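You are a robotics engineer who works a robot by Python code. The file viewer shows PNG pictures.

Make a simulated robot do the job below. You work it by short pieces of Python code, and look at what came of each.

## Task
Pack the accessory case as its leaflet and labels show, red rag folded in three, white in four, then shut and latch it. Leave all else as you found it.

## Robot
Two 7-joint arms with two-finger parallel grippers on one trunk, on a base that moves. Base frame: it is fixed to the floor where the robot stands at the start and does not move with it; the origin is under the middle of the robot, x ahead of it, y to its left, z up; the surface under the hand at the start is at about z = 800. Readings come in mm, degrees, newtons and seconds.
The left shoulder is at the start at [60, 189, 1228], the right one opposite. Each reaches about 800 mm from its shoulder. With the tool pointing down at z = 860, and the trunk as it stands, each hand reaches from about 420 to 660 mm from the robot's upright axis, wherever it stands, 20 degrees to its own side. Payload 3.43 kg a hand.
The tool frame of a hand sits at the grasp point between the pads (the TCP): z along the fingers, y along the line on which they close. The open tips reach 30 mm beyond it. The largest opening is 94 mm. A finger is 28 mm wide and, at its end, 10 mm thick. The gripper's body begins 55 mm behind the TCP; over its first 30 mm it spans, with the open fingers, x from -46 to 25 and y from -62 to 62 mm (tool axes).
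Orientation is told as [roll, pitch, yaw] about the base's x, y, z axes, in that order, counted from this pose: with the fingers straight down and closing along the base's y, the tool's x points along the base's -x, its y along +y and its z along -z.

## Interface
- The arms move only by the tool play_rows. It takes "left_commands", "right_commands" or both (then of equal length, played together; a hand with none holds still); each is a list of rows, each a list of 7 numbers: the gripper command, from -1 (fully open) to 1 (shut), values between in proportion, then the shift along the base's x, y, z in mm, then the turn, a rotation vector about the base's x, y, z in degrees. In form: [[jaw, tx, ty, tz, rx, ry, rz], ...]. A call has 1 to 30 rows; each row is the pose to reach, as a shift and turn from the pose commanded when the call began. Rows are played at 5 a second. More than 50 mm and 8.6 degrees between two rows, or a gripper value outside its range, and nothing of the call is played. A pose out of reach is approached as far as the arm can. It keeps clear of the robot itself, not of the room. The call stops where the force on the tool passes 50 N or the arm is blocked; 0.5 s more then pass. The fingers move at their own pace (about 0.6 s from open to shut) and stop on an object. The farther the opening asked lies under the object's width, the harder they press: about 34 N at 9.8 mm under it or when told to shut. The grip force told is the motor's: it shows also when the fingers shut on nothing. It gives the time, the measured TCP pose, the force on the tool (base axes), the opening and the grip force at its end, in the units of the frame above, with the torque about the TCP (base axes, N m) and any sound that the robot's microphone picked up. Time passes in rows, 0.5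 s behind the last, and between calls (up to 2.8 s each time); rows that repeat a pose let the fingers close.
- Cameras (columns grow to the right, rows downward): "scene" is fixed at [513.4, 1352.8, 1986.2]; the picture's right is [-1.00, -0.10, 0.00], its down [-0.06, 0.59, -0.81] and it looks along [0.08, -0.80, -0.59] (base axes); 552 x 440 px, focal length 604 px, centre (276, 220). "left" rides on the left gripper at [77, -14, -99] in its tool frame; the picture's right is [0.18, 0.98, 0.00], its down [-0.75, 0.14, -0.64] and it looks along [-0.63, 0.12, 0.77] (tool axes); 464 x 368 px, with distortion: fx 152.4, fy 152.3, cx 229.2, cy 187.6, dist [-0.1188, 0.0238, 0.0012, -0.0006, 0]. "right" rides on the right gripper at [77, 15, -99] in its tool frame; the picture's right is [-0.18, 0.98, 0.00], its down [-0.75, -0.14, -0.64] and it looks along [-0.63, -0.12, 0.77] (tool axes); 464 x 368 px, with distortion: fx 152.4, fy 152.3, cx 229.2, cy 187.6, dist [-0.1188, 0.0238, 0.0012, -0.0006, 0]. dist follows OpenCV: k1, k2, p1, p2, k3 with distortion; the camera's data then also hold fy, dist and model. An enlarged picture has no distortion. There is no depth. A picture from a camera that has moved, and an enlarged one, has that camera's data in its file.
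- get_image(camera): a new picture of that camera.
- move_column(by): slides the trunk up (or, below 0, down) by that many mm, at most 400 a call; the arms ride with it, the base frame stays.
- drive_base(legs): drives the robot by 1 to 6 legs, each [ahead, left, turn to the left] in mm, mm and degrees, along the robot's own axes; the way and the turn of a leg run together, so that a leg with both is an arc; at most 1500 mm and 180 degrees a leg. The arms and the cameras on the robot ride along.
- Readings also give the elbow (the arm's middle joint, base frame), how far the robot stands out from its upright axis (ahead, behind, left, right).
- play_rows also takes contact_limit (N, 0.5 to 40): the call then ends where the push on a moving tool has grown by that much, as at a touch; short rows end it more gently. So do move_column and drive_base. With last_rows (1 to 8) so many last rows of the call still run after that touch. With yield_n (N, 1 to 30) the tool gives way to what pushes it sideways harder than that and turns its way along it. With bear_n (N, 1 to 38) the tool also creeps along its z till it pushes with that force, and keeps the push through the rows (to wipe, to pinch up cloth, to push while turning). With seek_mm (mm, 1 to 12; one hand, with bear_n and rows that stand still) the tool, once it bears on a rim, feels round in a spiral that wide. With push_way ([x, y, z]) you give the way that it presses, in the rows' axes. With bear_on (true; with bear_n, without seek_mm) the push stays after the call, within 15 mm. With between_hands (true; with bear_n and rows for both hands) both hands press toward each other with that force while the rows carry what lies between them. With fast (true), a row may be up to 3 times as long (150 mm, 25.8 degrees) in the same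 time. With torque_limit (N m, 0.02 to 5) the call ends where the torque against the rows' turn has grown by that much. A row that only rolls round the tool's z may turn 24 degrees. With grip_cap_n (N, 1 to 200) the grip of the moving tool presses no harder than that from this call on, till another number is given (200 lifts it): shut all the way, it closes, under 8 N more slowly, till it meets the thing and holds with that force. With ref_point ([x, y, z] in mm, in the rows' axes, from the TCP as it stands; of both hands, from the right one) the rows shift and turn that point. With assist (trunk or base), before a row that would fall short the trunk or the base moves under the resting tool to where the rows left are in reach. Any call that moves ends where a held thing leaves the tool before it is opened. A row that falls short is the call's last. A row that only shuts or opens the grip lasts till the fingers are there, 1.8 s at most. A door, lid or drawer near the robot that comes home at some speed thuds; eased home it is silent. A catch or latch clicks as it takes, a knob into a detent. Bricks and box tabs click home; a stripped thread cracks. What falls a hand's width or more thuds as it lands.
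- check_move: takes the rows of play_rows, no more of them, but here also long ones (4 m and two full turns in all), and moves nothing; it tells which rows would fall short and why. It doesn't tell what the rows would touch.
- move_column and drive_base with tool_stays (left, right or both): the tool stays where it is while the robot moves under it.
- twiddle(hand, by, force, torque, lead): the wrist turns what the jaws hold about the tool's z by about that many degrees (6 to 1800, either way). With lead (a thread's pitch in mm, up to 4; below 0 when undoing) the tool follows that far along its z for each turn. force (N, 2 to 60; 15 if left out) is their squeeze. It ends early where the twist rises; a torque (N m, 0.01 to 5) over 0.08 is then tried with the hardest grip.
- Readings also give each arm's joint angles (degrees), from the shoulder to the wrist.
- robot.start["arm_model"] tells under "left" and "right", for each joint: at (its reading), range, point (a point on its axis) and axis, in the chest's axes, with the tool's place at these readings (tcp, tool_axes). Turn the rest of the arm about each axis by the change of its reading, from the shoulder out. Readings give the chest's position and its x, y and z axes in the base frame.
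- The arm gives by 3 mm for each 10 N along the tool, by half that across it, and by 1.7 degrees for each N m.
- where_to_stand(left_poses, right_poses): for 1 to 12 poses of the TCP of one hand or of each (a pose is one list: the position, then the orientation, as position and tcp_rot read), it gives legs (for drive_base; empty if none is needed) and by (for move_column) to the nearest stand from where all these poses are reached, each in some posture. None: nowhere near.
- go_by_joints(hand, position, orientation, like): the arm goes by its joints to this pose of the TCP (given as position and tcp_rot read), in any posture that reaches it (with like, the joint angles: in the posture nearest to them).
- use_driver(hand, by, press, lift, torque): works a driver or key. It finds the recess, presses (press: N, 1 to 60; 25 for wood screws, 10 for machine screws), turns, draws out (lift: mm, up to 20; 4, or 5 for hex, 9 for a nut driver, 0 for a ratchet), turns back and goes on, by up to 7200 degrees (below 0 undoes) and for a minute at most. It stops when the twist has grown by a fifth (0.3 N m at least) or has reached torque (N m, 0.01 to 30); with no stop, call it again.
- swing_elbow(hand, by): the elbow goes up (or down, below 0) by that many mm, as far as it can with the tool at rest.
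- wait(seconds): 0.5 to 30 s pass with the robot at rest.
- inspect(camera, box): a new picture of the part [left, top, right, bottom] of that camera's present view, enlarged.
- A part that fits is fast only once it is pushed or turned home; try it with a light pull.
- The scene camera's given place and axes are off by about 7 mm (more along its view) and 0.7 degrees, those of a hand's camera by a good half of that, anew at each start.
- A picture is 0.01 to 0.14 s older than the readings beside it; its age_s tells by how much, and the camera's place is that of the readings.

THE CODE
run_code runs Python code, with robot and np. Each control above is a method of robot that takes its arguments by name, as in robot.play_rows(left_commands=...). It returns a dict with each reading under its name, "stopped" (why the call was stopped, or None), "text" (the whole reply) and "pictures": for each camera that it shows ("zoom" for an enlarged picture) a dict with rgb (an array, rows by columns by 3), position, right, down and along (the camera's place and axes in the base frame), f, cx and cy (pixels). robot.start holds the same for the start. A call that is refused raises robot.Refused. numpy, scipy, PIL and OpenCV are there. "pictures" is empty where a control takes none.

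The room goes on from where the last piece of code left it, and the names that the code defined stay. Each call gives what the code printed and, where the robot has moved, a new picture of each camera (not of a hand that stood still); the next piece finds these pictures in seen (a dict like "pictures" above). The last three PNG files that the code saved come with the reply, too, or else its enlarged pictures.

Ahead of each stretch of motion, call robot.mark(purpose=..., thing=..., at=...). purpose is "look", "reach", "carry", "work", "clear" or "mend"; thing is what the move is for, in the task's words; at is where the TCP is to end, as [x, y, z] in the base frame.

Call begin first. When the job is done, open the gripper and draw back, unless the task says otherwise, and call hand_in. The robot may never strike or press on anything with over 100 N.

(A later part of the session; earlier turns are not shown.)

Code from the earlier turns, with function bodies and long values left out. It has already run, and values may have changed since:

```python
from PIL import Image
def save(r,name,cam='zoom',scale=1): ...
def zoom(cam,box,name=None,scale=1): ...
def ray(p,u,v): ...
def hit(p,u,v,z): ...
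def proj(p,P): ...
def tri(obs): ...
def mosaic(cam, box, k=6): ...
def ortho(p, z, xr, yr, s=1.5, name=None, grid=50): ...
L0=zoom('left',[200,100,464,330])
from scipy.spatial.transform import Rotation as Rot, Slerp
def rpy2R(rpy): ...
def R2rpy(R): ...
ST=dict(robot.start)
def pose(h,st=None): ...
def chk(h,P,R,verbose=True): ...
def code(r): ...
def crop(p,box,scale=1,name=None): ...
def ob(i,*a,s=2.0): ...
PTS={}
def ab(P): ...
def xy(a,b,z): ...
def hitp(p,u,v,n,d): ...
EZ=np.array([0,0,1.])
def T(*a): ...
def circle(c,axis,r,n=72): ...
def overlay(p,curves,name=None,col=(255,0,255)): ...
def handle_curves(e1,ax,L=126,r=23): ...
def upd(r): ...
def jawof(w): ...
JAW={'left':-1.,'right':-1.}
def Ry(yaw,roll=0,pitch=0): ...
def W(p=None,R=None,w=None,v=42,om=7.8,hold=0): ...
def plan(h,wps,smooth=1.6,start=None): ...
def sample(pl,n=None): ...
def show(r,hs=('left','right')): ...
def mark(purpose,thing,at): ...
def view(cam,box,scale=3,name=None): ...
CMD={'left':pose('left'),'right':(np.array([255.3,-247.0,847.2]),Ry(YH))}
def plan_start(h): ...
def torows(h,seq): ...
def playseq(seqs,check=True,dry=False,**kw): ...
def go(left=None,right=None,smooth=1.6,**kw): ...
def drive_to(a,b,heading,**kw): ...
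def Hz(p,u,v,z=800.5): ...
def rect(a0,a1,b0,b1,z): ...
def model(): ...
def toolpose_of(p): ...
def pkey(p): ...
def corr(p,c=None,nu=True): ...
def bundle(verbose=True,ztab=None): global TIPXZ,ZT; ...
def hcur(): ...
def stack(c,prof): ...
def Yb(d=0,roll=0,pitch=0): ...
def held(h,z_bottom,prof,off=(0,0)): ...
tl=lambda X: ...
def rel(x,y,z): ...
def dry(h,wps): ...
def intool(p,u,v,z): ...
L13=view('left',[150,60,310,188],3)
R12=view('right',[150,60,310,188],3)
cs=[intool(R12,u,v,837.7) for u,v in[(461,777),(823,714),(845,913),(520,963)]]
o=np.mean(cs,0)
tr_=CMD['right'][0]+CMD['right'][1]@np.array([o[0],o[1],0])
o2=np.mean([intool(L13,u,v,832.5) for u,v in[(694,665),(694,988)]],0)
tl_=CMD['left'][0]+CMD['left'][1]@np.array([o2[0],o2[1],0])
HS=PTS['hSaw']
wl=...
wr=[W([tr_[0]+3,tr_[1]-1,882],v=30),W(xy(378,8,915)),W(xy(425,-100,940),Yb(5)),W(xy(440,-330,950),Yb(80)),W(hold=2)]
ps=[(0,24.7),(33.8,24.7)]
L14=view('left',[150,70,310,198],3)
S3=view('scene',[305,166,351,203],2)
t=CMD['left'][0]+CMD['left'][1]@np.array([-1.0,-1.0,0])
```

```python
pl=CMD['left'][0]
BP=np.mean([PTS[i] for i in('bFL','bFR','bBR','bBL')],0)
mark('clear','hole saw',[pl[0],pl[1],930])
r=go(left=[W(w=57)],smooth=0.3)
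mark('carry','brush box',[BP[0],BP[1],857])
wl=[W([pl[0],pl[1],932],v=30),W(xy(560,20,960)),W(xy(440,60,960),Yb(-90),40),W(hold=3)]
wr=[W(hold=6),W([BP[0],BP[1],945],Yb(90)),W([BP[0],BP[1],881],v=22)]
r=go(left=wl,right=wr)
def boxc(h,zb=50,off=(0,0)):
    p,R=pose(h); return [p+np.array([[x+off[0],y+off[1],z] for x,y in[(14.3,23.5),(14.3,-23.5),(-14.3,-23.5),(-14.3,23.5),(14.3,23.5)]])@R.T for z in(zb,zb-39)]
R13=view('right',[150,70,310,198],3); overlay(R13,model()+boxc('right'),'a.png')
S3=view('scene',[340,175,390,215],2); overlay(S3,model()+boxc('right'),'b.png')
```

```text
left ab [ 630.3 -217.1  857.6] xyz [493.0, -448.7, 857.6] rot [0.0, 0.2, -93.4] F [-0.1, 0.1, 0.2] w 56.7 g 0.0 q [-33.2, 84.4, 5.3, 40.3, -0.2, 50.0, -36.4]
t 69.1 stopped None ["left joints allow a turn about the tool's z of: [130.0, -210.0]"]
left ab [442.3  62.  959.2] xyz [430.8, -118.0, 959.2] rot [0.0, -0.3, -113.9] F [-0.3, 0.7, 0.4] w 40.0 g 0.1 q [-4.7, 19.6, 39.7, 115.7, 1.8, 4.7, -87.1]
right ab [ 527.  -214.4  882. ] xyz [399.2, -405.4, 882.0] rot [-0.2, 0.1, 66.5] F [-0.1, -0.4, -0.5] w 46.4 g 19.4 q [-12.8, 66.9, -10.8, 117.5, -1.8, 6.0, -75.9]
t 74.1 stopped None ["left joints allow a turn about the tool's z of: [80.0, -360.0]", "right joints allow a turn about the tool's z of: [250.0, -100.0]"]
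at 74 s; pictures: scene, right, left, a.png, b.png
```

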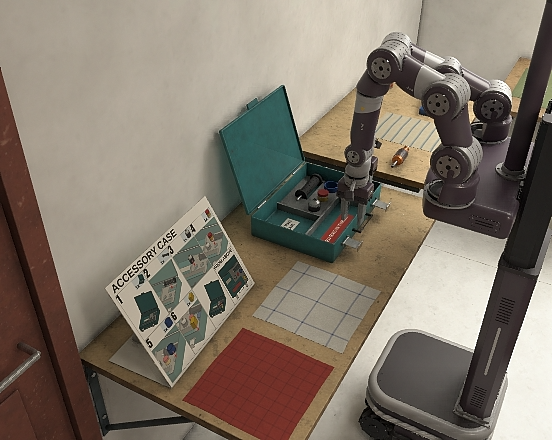

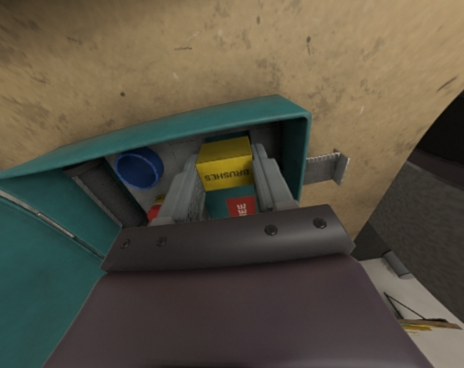

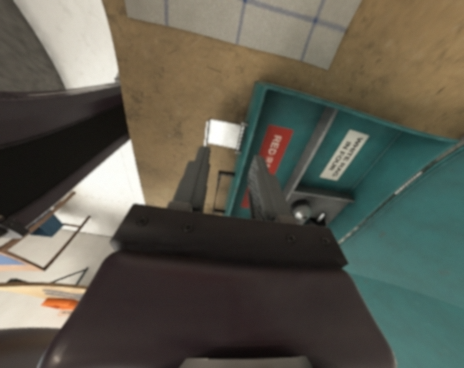

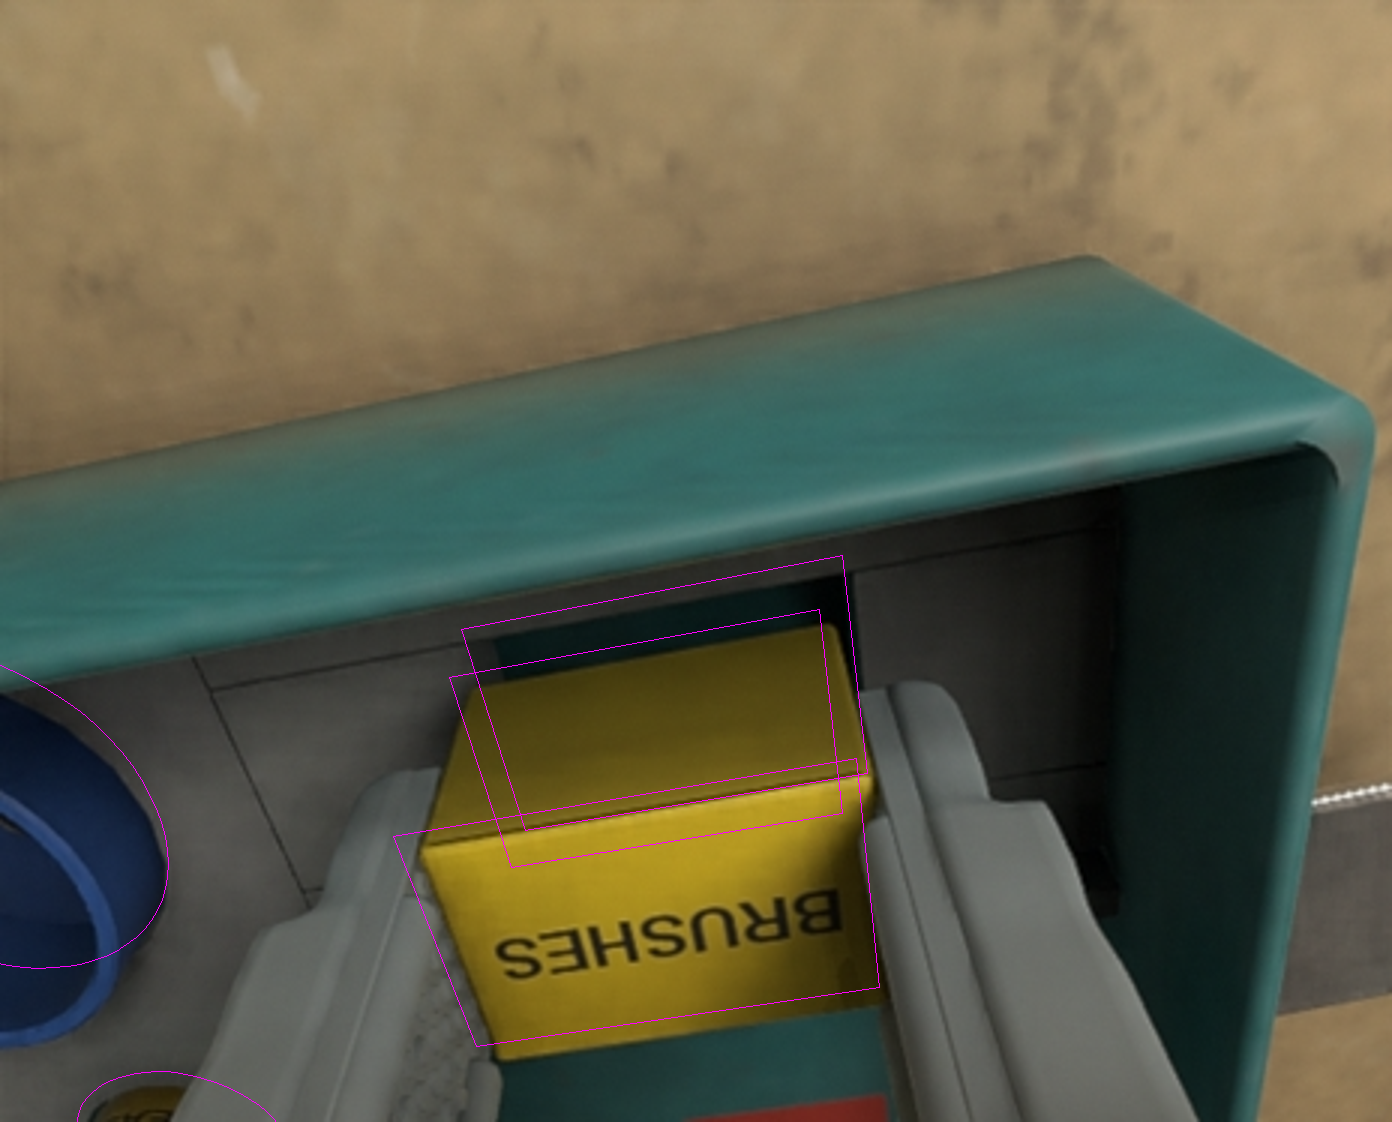

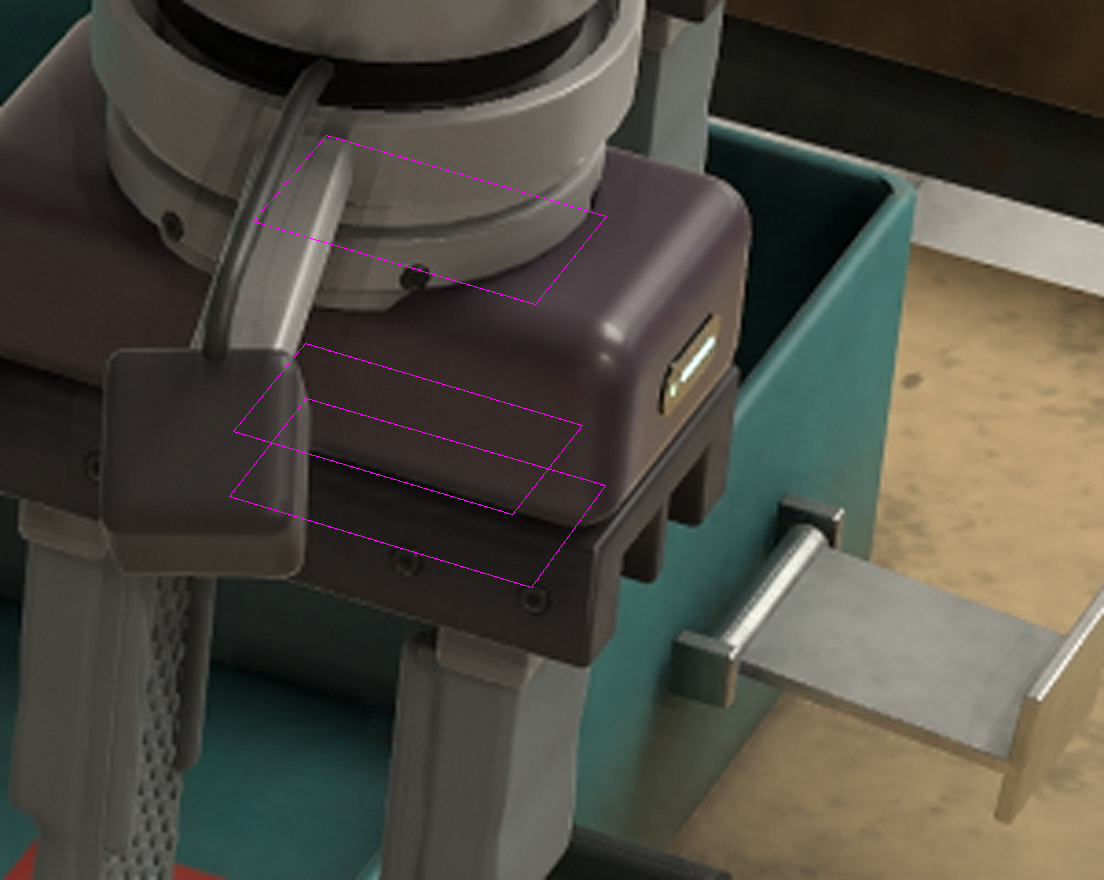

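```python
tp,tR=toolpose_of(R13); print(tp)
print('pocket',intool(R13,472,644,821),intool(R13,852,574,821),'far line',intool(R13,305,893,821),intool(R13,990,779,821))
print('box bottom',intool(R13,474,688,tp[2]-50),intool(R13,836,623,tp[2]-50))
print('box top',[intool(R13,u,v,tp[2]-11) for u,v in[(422,850),(873,774),(497,1060)]])
```

```text
[ 398.2 -403.6  882.1]
pocket [ 15.2 -23.9  61.2] [14.9 27.  61.1] far line [-18.  -61.1  61.1] [-18.   43.8  60.9]
box bottom [ 13.6 -22.5  50.1] [13.4 23.7 50. ]
box top [array([ 13.6, -22.8,  11.1]), array([13.5, 23.3, 11. ]), array([-15.4, -23.4,  11. ])]
at 74 s; pictures: none, as the robot has not moved
```

```python
t=CMD['right'][0]+CMD['right'][1]@np.array([-0.2,1.0,0])
r=go(right=[W([t[0],t[1],876],v=6),W([t[0],t[1],860],v=5),W([t[0],t[1],850],v=3)],smooth=0.6,contact_limit=6)
R13=view('right',[150,70,310,198],2,'a.png')
S6=mosaic('scene',[160,240,410,440]); S6['cam']='scene'
Image.fromarray(S6['rgb']).save('b.png')
```

```text
right ab [ 523.4 -214.8  858.8] xyz [395.8, -404.3, 858.8] rot [-0.2, 0.1, 66.5] F [-0.2, 0.5, -0.2] w 46.4 g 19.0 q [-12.9, 70.5, -9.6, 114.9, -2.7, 3.9, -74.9]
t 76.1 stopped stopped in row 7 (right hand): the force on the tool changed by as much as was asked; the commanded pose now lies on the row's line, as far along as the tool got ["right joints allow a turn about the tool's z of: [250.0, -100.0]", "stopped in row 7 (right hand): the force on the tool changed by as much as was asked; the commanded pose now lies on the row's line, as far along as the tool got"]
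at 76 s; pictures: scene, right, a.png, b.png
```

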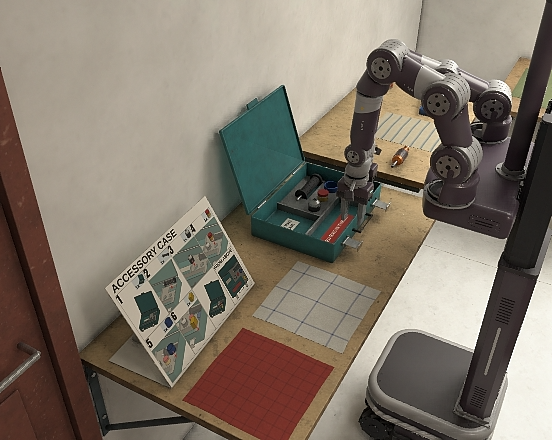

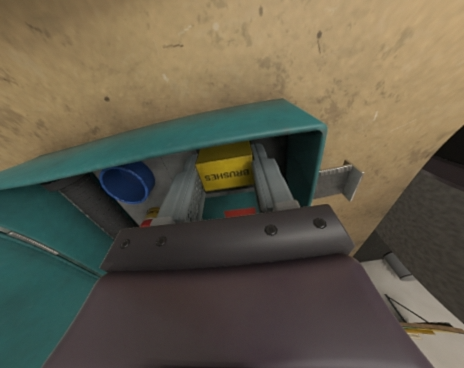

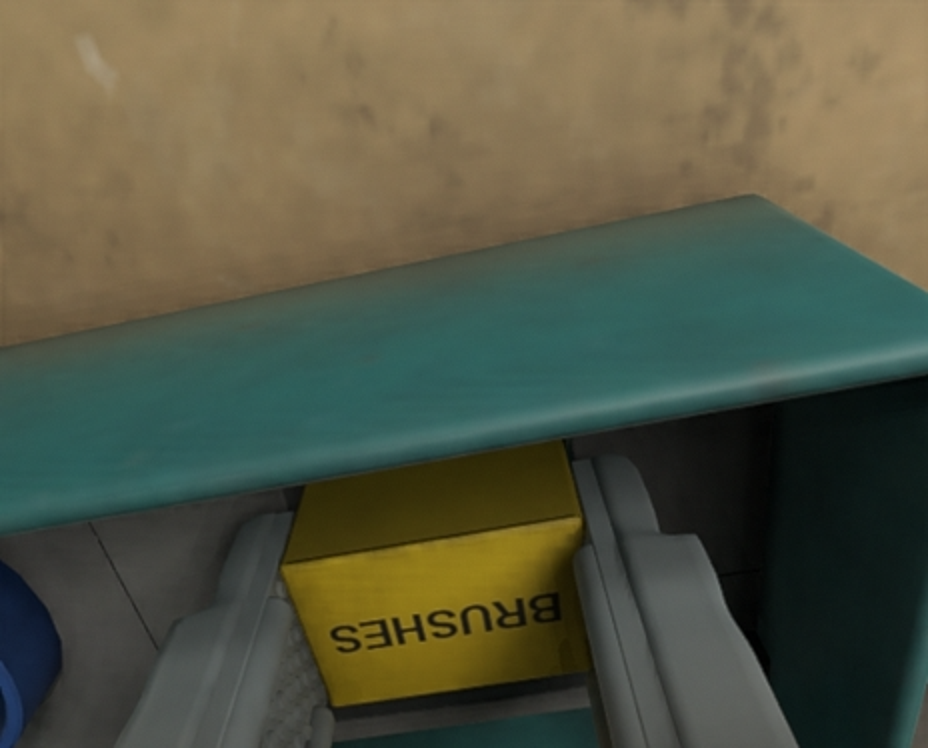

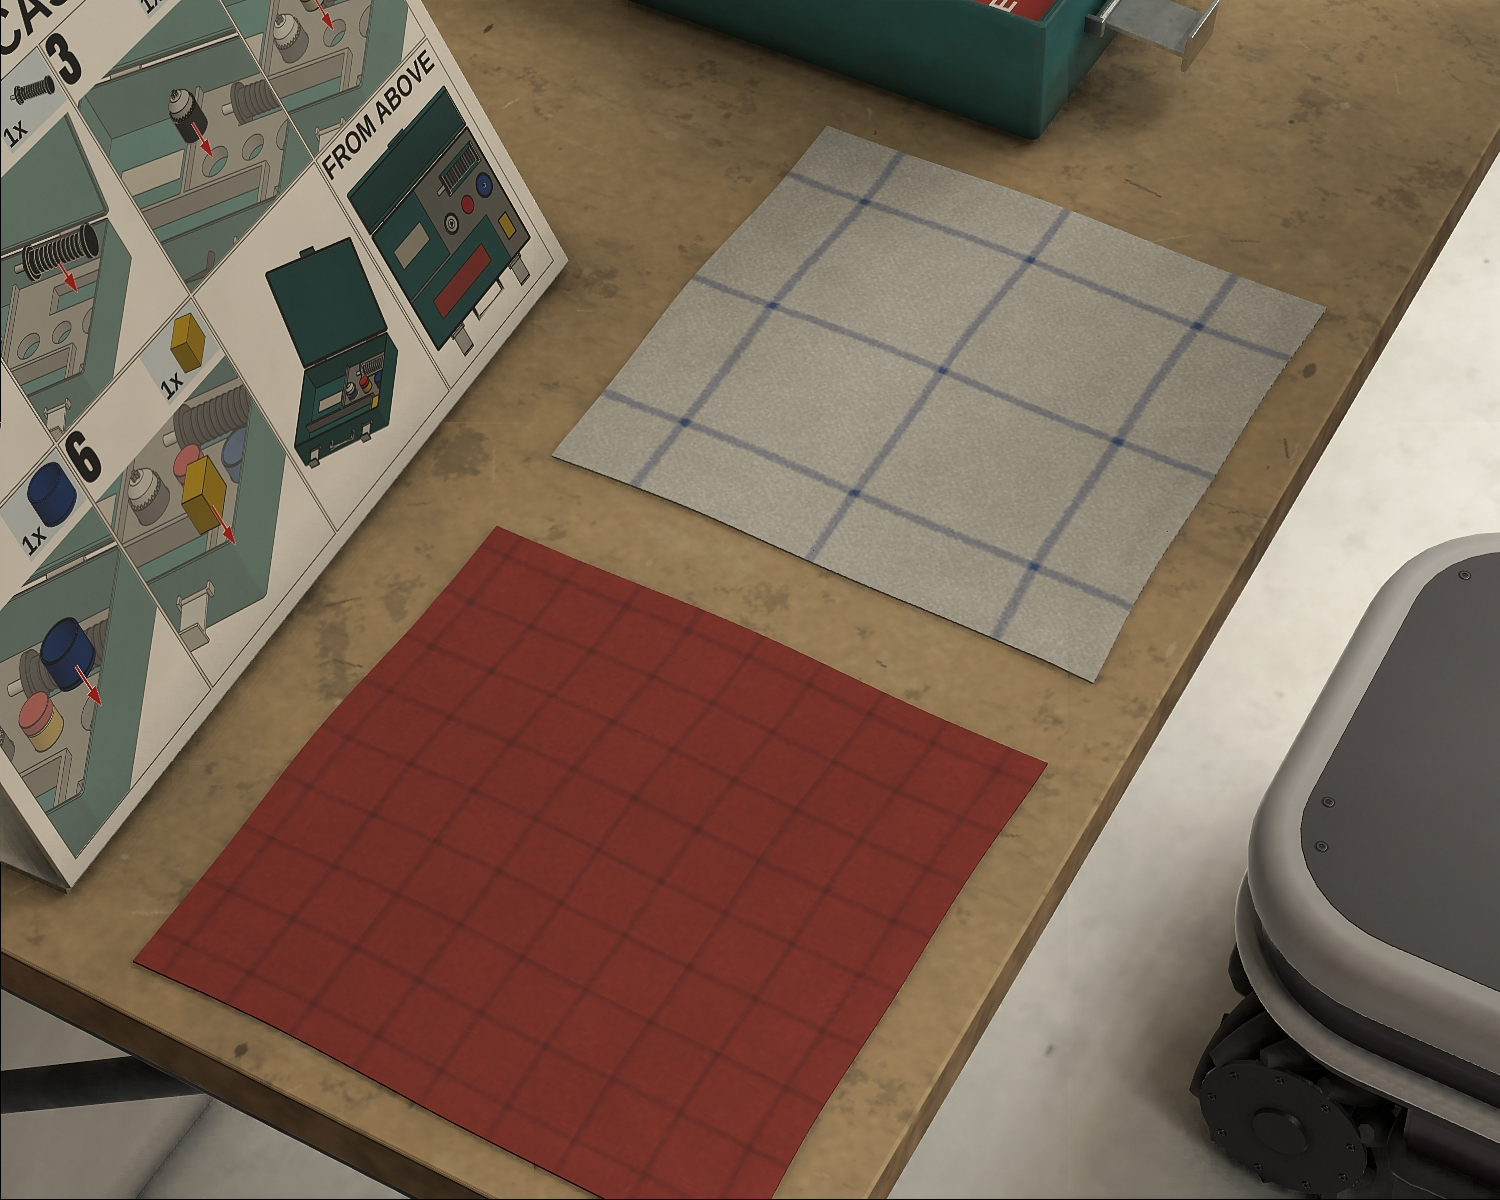

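```python
RED=[ab(Hz(S6,u,v,801)) for u,v in[(1047,763),(497,526),(133,961)]]; print(np.array(RED))
print('red near edge',[ab(Hz(S6,u,v,801)) for u,v in[(772,1198),(905,980)]],'left edge',ab(Hz(S6,605,1198,801)))
WH=[ab(Hz(S6,u,v,801)) for u,v in[(1326,308),(828,126),(552,455),(1095,682)]]; print(np.array(WH))
print('floor/wall',[ab(Hz(L0,u/2,v/2,0)) for u,v in[(660,372),(925,262)]])
print('red nl',ab(Hz(L0,634/2,401/2,801)),'bench corner',ab(Hz(L0,670/2,393/2,799)))
print('bench left',[ab(Hz(S6,u,v,799)) for u,v in[(0,945),(480,1198)]],'front',[ab(Hz(S6,u,v,799)) for u,v in[(1498,108),(872,1198)]])
L15=view('left',[0,0,464,368],2,'a.png')
```

```text
[[293.4 493.  801. ]
 [564.1 489.5 801. ]
 [567.1 759.  801. ]]
red near edge [array([297.1, 730. , 801. ]), array([297., 619., 801.])] left edge [351.3 760.1 801. ]
[[291.9 175.  801. ]
 [562.2 170.8 801. ]
 [565.3 439.6 801. ]
 [293.7 442.9 801. ]]
floor/wall [array([ 214.1, 2562.4,    0. ]), array([-465.4, 2587.3,    0. ])]
red nl [298.8 757.7 801. ] bench corner [269.6 778.2 799. ]
bench left [array([618.7, 777.3, 799. ]), array([392.5, 781.6, 799. ])] front [array([269.6, -11.6, 799. ]), array([265.2, 710.8, 799. ])]
at 76 s; pictures: a.png
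```

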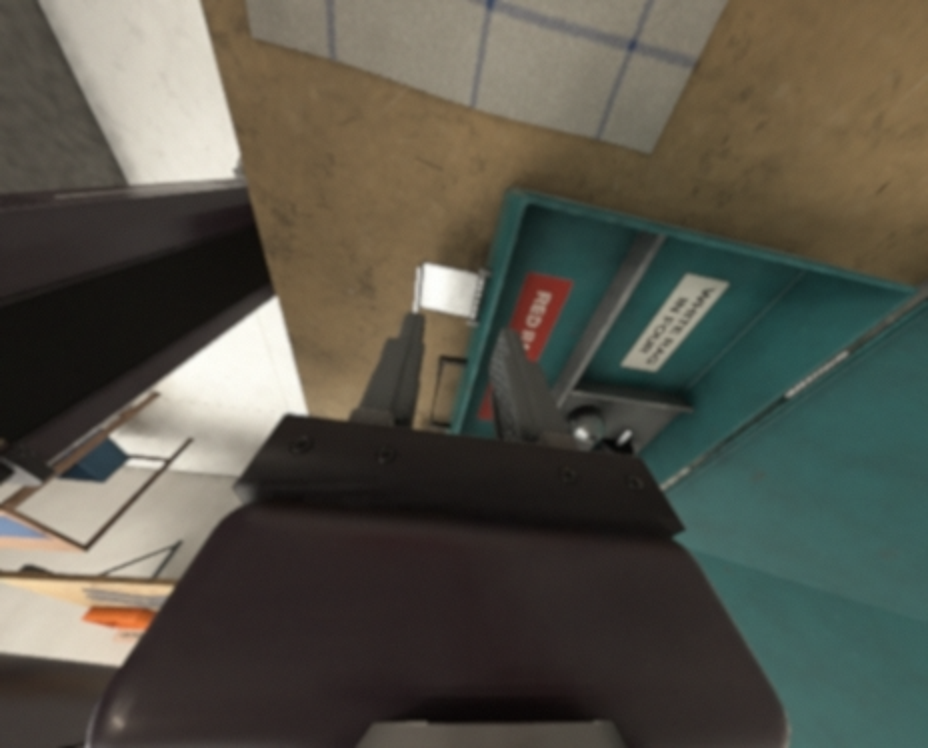

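```python
pr=CMD['right'][0]
mark('clear','brush box',[pr[0],pr[1],935])
r=go(right=[W(w=55)],smooth=0.3)
r=go(right=[W([pr[0],pr[1],935],v=30),W(rel(360,-115,940),Yb(90),48)],left=[W(hold=2),W(rel(360,115,940),Yb(-90),48)])
R14=view('right',[100,40,360,250],2,'a.png')
def dry2(wl,wr,verbose=True):
    pls={h:plan(h,w,0.1,plan_start(h)) for h,w in(('left',wl),('right',wr))}
    n=min(30,max(len(sample(p)) for p in pls.values()))
    t=robot.check_move(**{h+'_commands':torows(h,sample(p,n)) for h,p in pls.items()})['text']; return t[:170]
def pair(x,y,z,half,ang,lean=0):
    # hands' line turned by ang from the robot's y axis; lean>0: wrists toward the robot
    th=ST['robot x, y, heading'][2]; c,s=np.cos(np.radians(ang)),np.sin(np.radians(ang))
    Ln=Rot.from_rotvec(np.radians(-lean)*np.array([-np.sin(np.radians(th+ang)),np.cos(np.radians(th+ang)),0])).as_matrix()
    return [W(rel(x-sg*half*s,y+sg*half*c,z),Ln@Ry(th+ang-sg*90)) for sg in(1,-1)]
for half in(65,58,54,50):
  for ang in(0,30,45,60,90):
    a1,b1=pair(400,0,880,half+40,ang);a2,b2=pair(400,0,830,half,ang)
    print(half,ang,dry2([a1,a2],[b1,b2]))
```

```text
right ab [ 523.4 -215.1  859. ] xyz [395.6, -404.6, 859.0] rot [-0.2, 0.1, 66.5] F [-0.6, 0.5, -0.5] w 55.3 g 0.0 q [-12.8, 70.5, -9.6, 114.9, -2.7, 4.0, -75.0]
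t 76.6 stopped None ["right joints allow a turn about the tool's z of: [250.0, -100.0]"]
left ab [472.2  13.6 939.3] xyz [439.1, -174.3, 939.3] rot [0.0, -0.2, -113.9] F [-0.6, 1.1, -0.8] w 48.5 g 0.1 q [-13.5, 27.7, 37.3, 106.8, 0.4, 8.0, -76.9]
right ab [ 472.4 -218.9  938.5] xyz [347.3, -387.9, 938.5] rot [0.1, 0.0, 66.2] F [0.1, 0.3, -0.2] w 47.7 g 0.1 q [-13.9, 53.0, -7.3, 132.1, 0.1, 2.3, -76.2]
t 78.9 stopped None ["left joints allow a turn about the tool's z of: [90.0, -250.0]", "right joints allow a turn about the tool's z of: [250.0, -100.0]"]
65 0 every row is in reach
65 30 every row is in reach
65 45 every row is in reach
65 60 every row is in reach
65 90 every row is in reach
58 0 every row is in reach
58 30 every row is in reach
58 45 every row is in reach
58 60 every row is in reach
58 90 every row is in reach
54 0 every row is in reach
54 30 every row is in reach
54 45 every row is in reach
54 60 every row is in reach
54 90 every row is in reach
50 0 every row is in reach
50 30 every row is in reach
50 45 every row is in reach
50 60 every row is in reach
50 90 every row is in reach
at 79 s; pictures: scene, right, left, a.png
```

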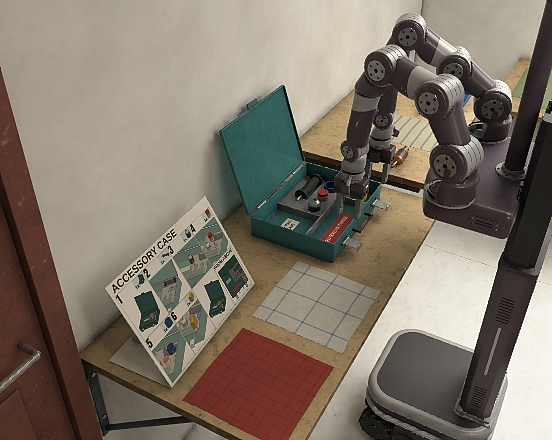

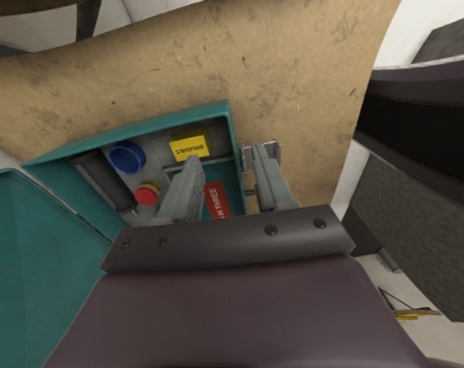

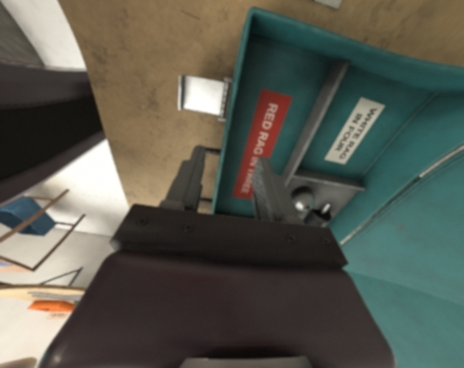

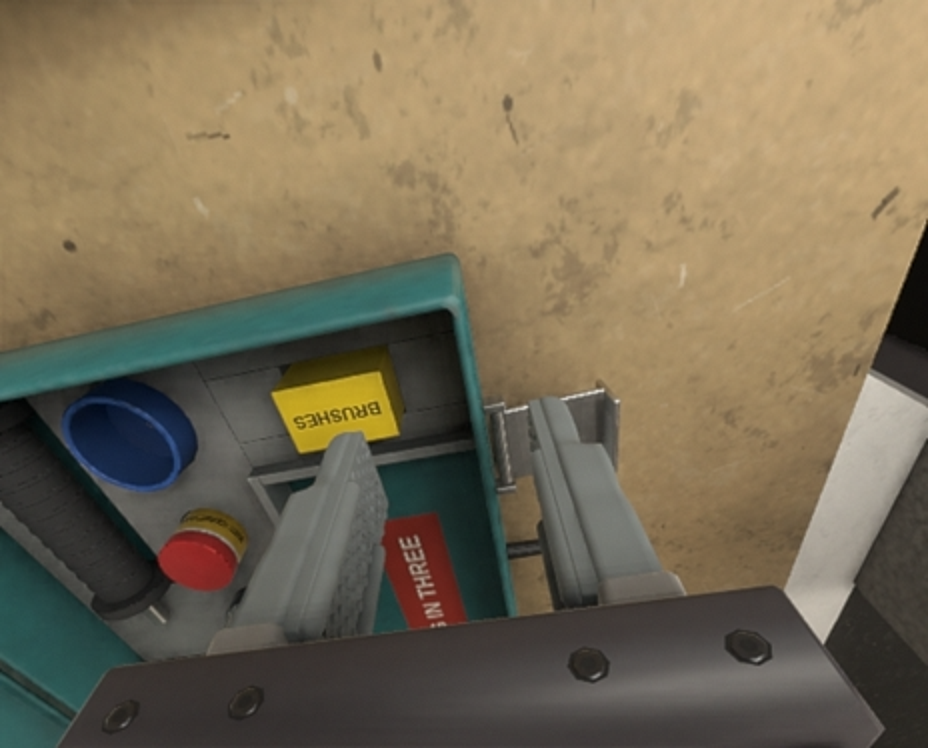

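```python
YW=-23.3-0.75
mark('reach','white rag',xy(428,420,830))
r=drive_to(66,307,YW)
L16=view('left',[0,0,464,260],2,'a.png');R15=view('right',[0,0,464,260],2,'b.png')
S7=mosaic('scene',[240,160,420,370]); S7['cam']='scene'; Image.fromarray(S7['rgb']).save('c.png')
```

```text
from [ 110.9 -102.1    0. ] -23.7
leg [-49.01436097856785, 408.58150207934784, -0.3500000000000014] base now [ 72.4 301.3   0. ] -24.4
left ab [430.3 410.8 939.7] xyz [557.7, 207.1, 939.7] rot [0.0, 0.0, -114.3] F [-0.1, 0.2, 0.7] w 48.5 g 0.1 q [-13.5, 27.7, 37.3, 106.8, 0.5, 8.0, -77.0]
right ab [428.6 177.9 938.4] xyz [464.0, -6.1, 938.4] rot [0.1, -0.2, 65.5] F [0.0, 0.7, 0.1] w 47.7 g 0.1 q [-13.9, 52.9, -7.3, 132.2, 0.0, 2.3, -76.1]
t 81.6 stopped None []
at 82 s; pictures: scene, right, left, a.png, b.png, c.png
```

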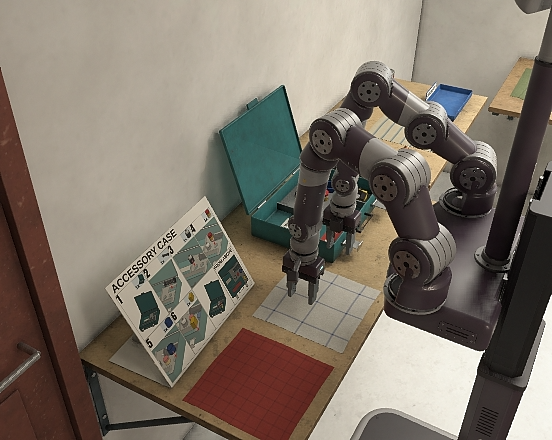

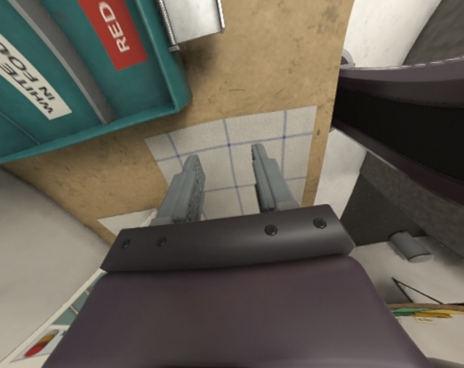

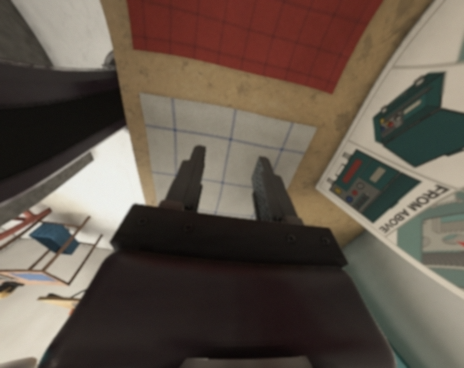

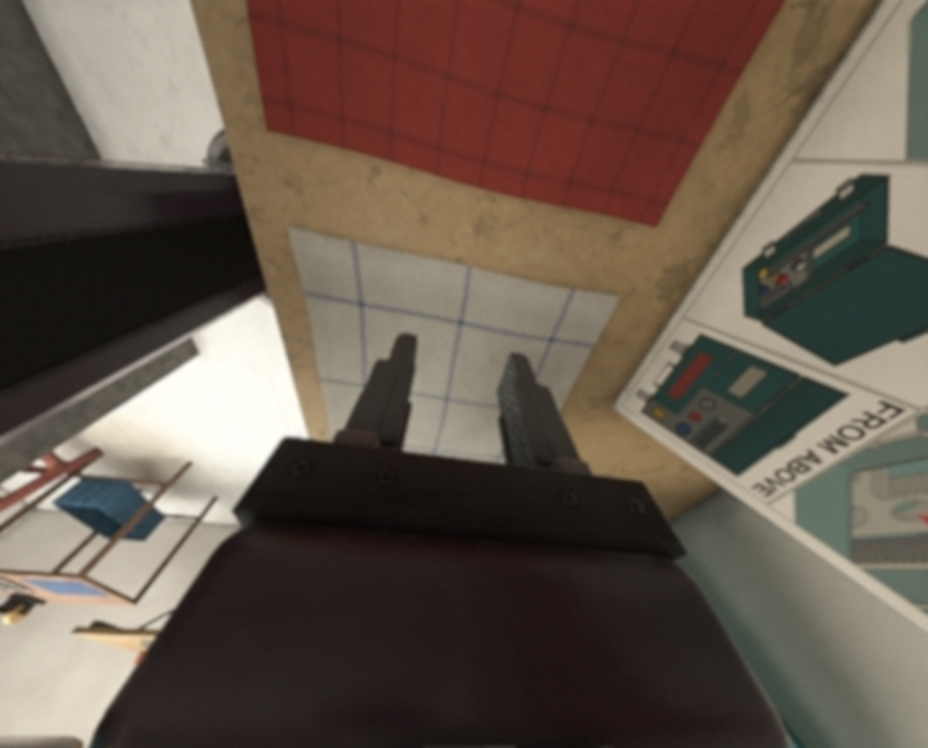

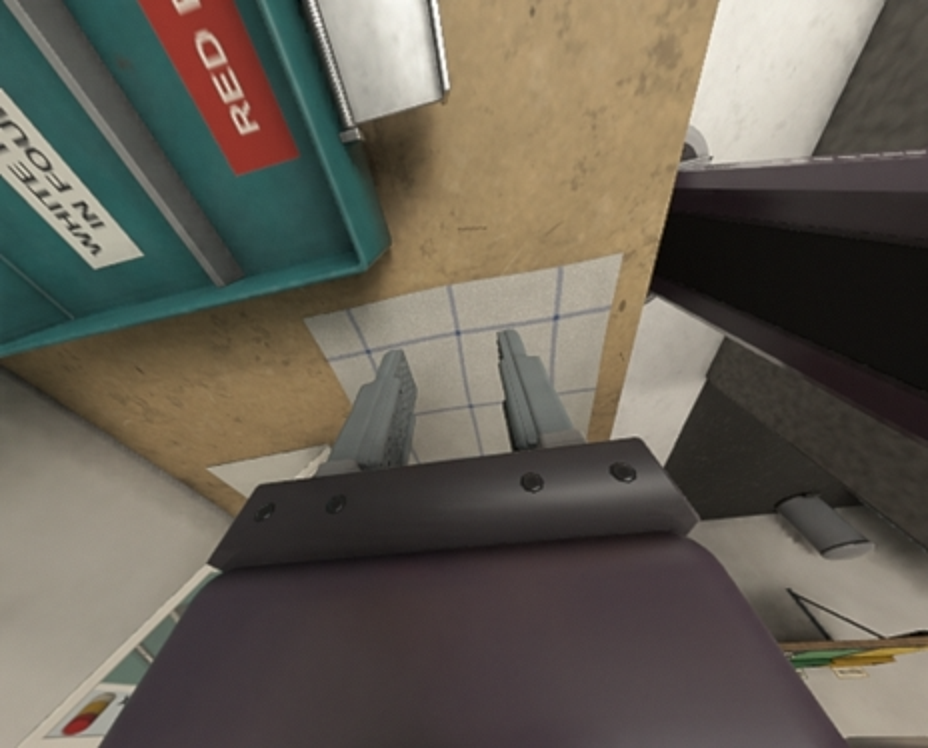

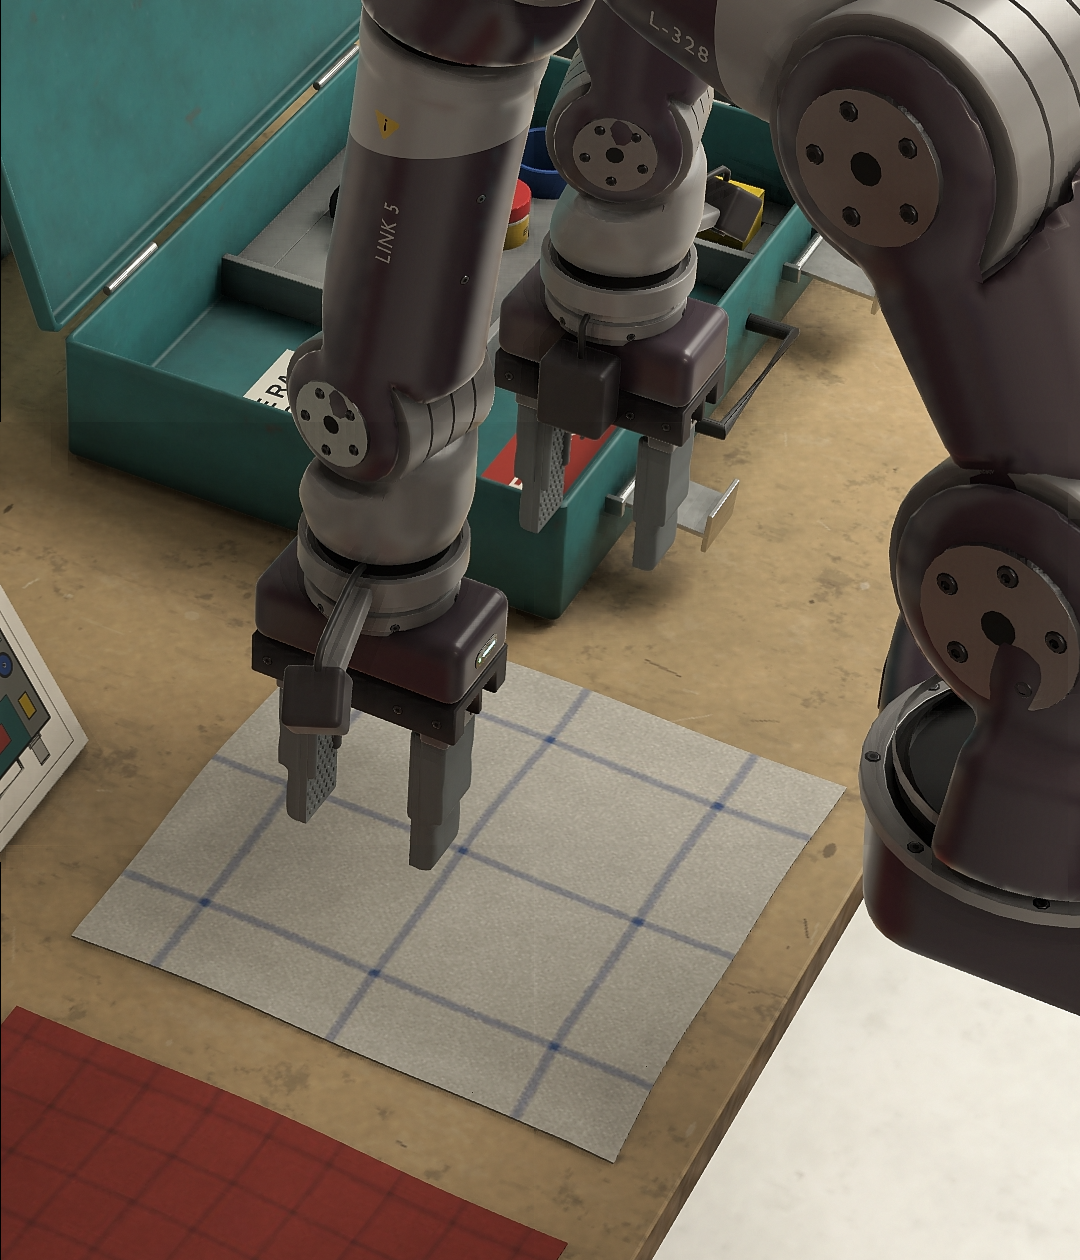

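```python
print('L',[ab(Hz(L16,u,v,800.5)) for u,v in[(289,228),(619,297)]],'R',[ab(Hz(R15,u,v,800.5)) for u,v in[(622,254),(304,319)]])
WC=np.mean(WH,0); print(WC)
def Yw(d=0,lean=0,yaw=None):
    y=YW if yaw is None else yaw
    return Rot.from_rotvec(np.radians(-lean)*np.array([-np.sin(np.radians(y)),np.cos(np.radians(y)),0])).as_matrix()@Ry(y+d)
def UW(da,db,z,c=None,yaw=None):
    c=WC if c is None else c; y=np.radians(YW if yaw is None else yaw)
    return xy(c[0],c[1],z)+da*np.array([np.cos(y),np.sin(y),0])+db*np.array([-np.sin(y),np.cos(y),0])
mark('reach','white rag',UW(0,102,830))
r=go(left=[W(UW(0,102,875),Yw(-90),46),W(UW(0,102,835),v=20)],right=[W(UW(0,-102,875),Yw(90),46),W(UW(0,-102,835),v=20)])
def raw(rows,**kw):
    r=upd(robot.play_rows(**{h+'_commands':v for h,v in rows.items()},**kw))
    for h,v in rows.items(): CMD[h]=pose(h); JAW[h]=v[-1][0]
    show(r,list(rows)); return r
mark('work','white rag',UW(0,102,830))
rows=[[jawof(w),0,0,0,0,0,0] for w in(46,46,46,46,34,22,10,0,0)]
r=raw({'left':rows,'right':rows},bear_n=6)
L17=view('left',[150,80,310,208],2,'a.png');R16=view('right',[150,80,310,208],2,'b.png')
S8=view('scene',[250,250,390,360],2,'c.png')
```

```text
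L [array([295.3, 441.9, 800.5]), array([564.9, 437.8, 800.5])] R [array([293.7, 173.9, 800.5]), array([562. , 169.6, 800.5])]
[428.3 307.1 801. ]
left ab [431.3 410.2 832.8] xyz [558.4, 206.1, 832.8] rot [-0.1, 0.0, -114.4] F [-0.3, 0.4, 0.0] w 46.7 g 0.1 q [-13.9, 44.7, 45.6, 89.5, 2.4, 0.2, -78.5]
right ab [426.7 206.1 835.2] xyz [473.4, 20.5, 835.2] rot [0.2, 0.2, 65.9] F [0.7, 0.0, 0.2] w 45.5 g 0.0 q [-18.8, 71.1, -4.1, 119.4, 1.6, -6.0, -73.1]
t 83.1 stopped None ["left joints allow a turn about the tool's z of: [260.0, -360.0]", "right joints allow a turn about the tool's z of: [240.0, -100.0]"]
left ab [429.5 410.  831. ] xyz [556.7, 206.7, 831.0] rot [0.1, -0.2, -114.4] F [0.2, -1.7, 5.6] w 2.9 g 6.6 q [-13.9, 43.5, 48.5, 87.0, 3.7, 0.9, -79.8]
right ab [425.6 206.5 831.2] xyz [472.6, 21.3, 831.2] rot [0.1, 0.0, 65.9] F [-0.7, 1.8, 7.6] w 3.2 g 9.6 q [-18.7, 71.5, -3.5, 118.6, -0.4, -6.6, -71.3]
t 95.3 stopped None ["left joints allow a turn about the tool's z of: [260.0, -360.0]", "right joints allow a turn about the tool's z of: [240.0, -100.0]"]
at 95 s; pictures: scene, right, left, a.png, b.png, c.png
```

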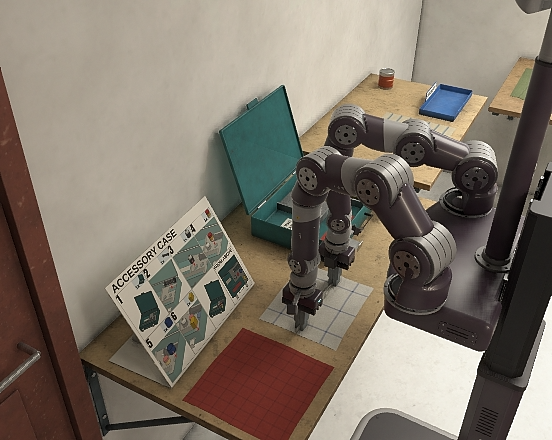

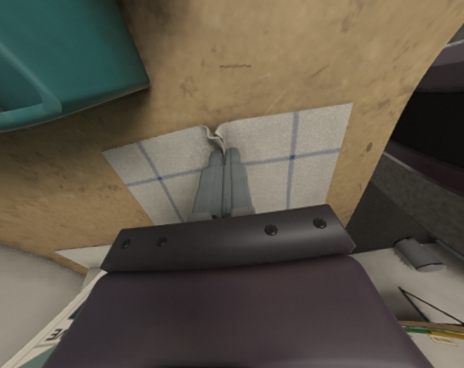

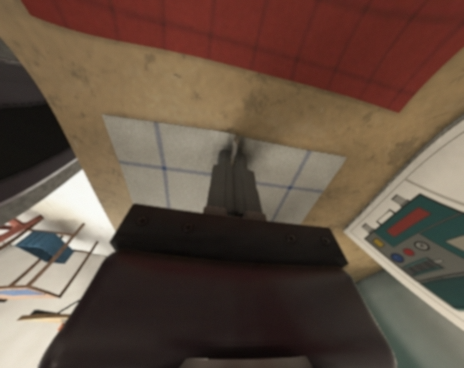

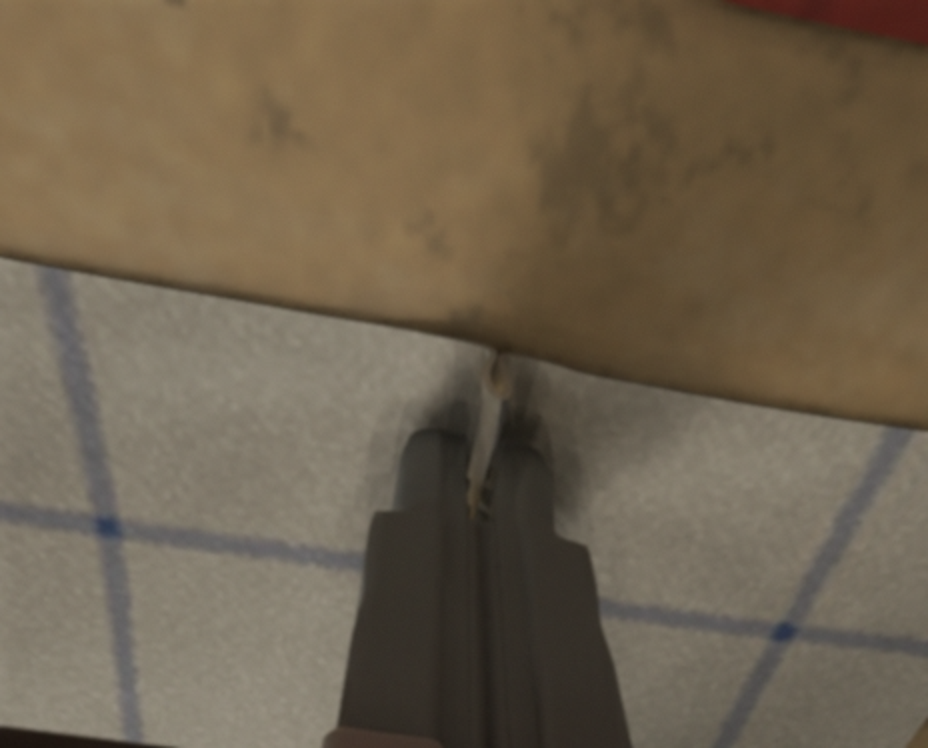

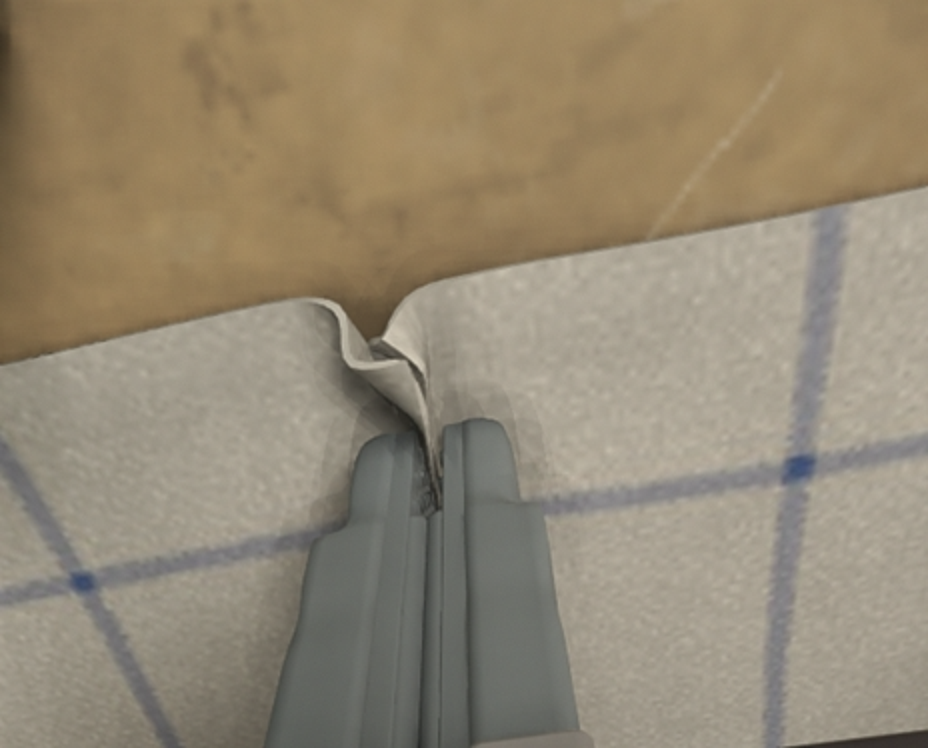

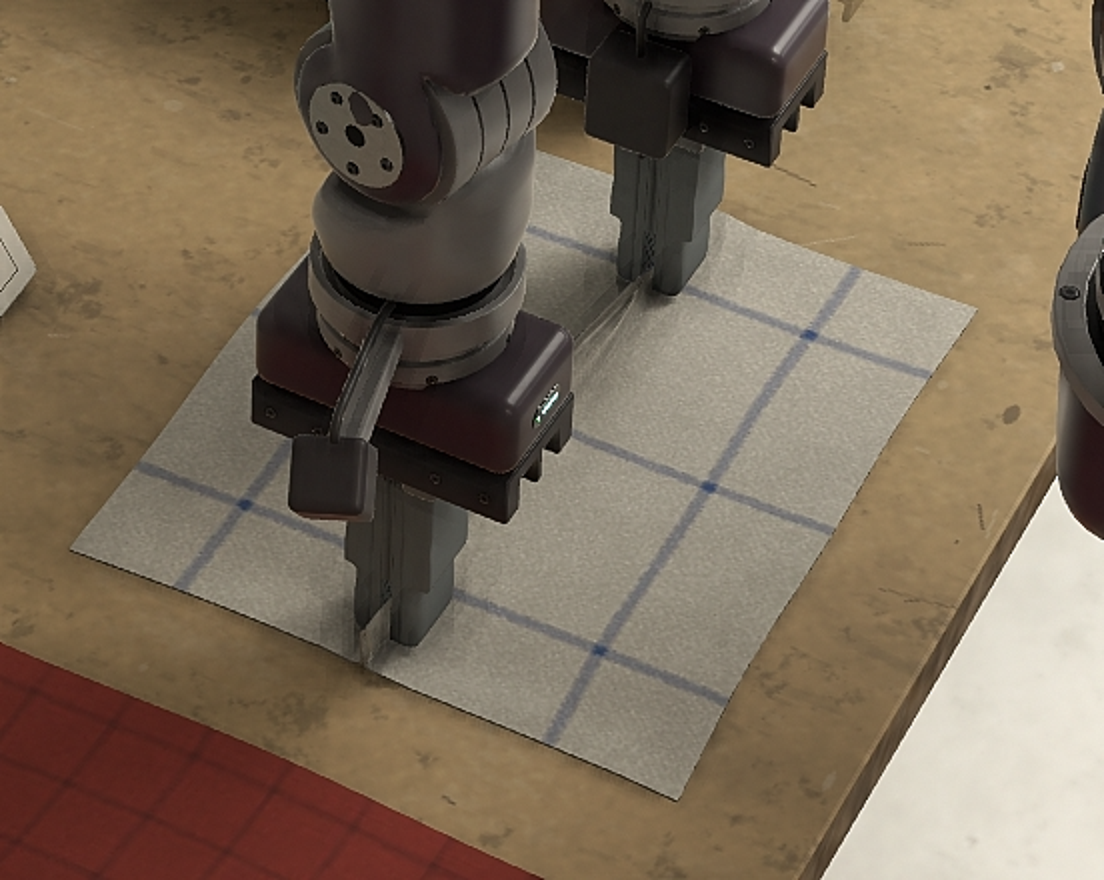

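```python
print('scene',[ab(Hz(S8,u,v,800.5)) for u,v in[(977,310),(679,799),(70,549)]],'tips',ab(Hz(S8,387,645,801)),ab(Hz(S8,650,295,801)))
pL=dict(seen['left']);pL['cam']='left';pR=dict(seen['right']);pR['cam']='right'
print('L tool',intool(pL,103,114,800.5),intool(pL,346,157,800.5))
print('R tool',intool(pR,353,103,800.5),intool(pR,103,152,800.5))
print(intool(L17,107,527,800.5),intool(L17,785,632,800.5),intool(R16,82,581,800.5),intool(R16,798,467,800.5))
```

```text
scene [array([314.3, 173.1, 800.5]), array([312.6, 440.7, 800.5]), array([543.4, 439.7, 800.5])] tips [426.9 426.9 801. ] [422.2 224.6 801. ]
L tool [  28.5 -115.1   32. ] [ 30.4 112.3  31.6]
R tool [ 35.7 110.3  32.2] [  35.1 -115.    31.6]
[-18.7 -64.9  31.8] [-18.6  71.8  31.6] [ -6.  -73.1  31.6] [-7.  61.8 32. ]
at 95 s; pictures: none, as the robot has not moved
```

```python
def pairpose(c_ab,z,half,ang,lean=0,out=0,tip=False):
    # c_ab: middle between the finger tips (tip=True) or TCPs; ang: turn of the pair from the bench's axes; lean>0: wrists toward -f; out: wrists apart
    y=np.radians(-23.3+ang); f=np.array([np.cos(y),np.sin(y),0]); l=np.array([-np.sin(y),np.cos(y),0]); res=[]
    for sg in(1,-1):
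        R=Rot.from_rotvec(np.radians(-lean)*l).as_matrix()@Rot.from_rotvec(np.radians(-sg*out)*f).as_matrix()@Ry(-23.3+ang-sg*90)
        p=xy(c_ab[0],c_ab[1],z)+sg*half*l
        if tip: p=p-R[:,2]*30
        res.append((p,R))
    return res
def pairgo(lst,**kw):
    # lst: (pairpose, width, speed)
    return go(left=[W(pp[0][0],pp[0][1],w,v=v) for pp,w,v in lst],right=[W(pp[1][0],pp[1][1],w,v=v) for pp,w,v in lst],**kw)
def fdir(ang): return np.array([np.cos(np.radians(ang)),np.sin(np.radians(ang))])
SC=np.array([460,325.]); f=fdir(45)
hov=SC+f*70
for nm,sg in(('toward',1),('away',-1)):
    h_=SC+sg*f*70; e_=SC-sg*f*48
    lst=[pairpose(WC,962,102,-.75),pairpose(h_,962,102,45),pairpose(e_,810,102,45,sg*12,tip=True)]
    print(nm,dry2([W(*p[0]) for p in lst],[W(*p[1]) for p in lst]))
mark('work','white rag',pairpose(hov,962,102,45)[0][0])
c0=(ab(CMD['left'][0])+ab(CMD['right'][0]))[:2]/2; print(c0,np.linalg.norm(CMD['left'][0]-CMD['right'][0]))
r=pairgo([(pairpose(c0,958,101.7,-.75),0,26),(pairpose(hov,962,101.7,45),0,25)])
S8=view('scene',[230,200,390,360],2,'c.png')
```

```text
toward every row is in reach
away every row is in reach
[427.6 308.3] 203.58293150458366
left ab [438.1 448.3 960.2] xyz [579.7, 238.4, 960.2] rot [-0.3, 0.2, -68.2] F [0.9, -1.1, 0.5] w 2.8 g 6.6 q [-6.9, 18.1, 45.8, 101.9, 0.4, 14.3, -37.2]
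right ab [579.6 303.4 960.4] xyz [652.3, 49.4, 960.4] rot [0.1, -0.1, 111.9] F [0.1, 0.8, -0.2] w 3.2 g 9.5 q [-24.0, 68.3, -15.2, 88.4, -0.1, 38.4, -112.3]
t 98.6 stopped None ["left joints allow a turn about the tool's z of: [130.0, -210.0]", "right joints allow a turn about the tool's z of: [280.0, -60.0]"]
at 99 s; pictures: scene, right, left, c.png
```

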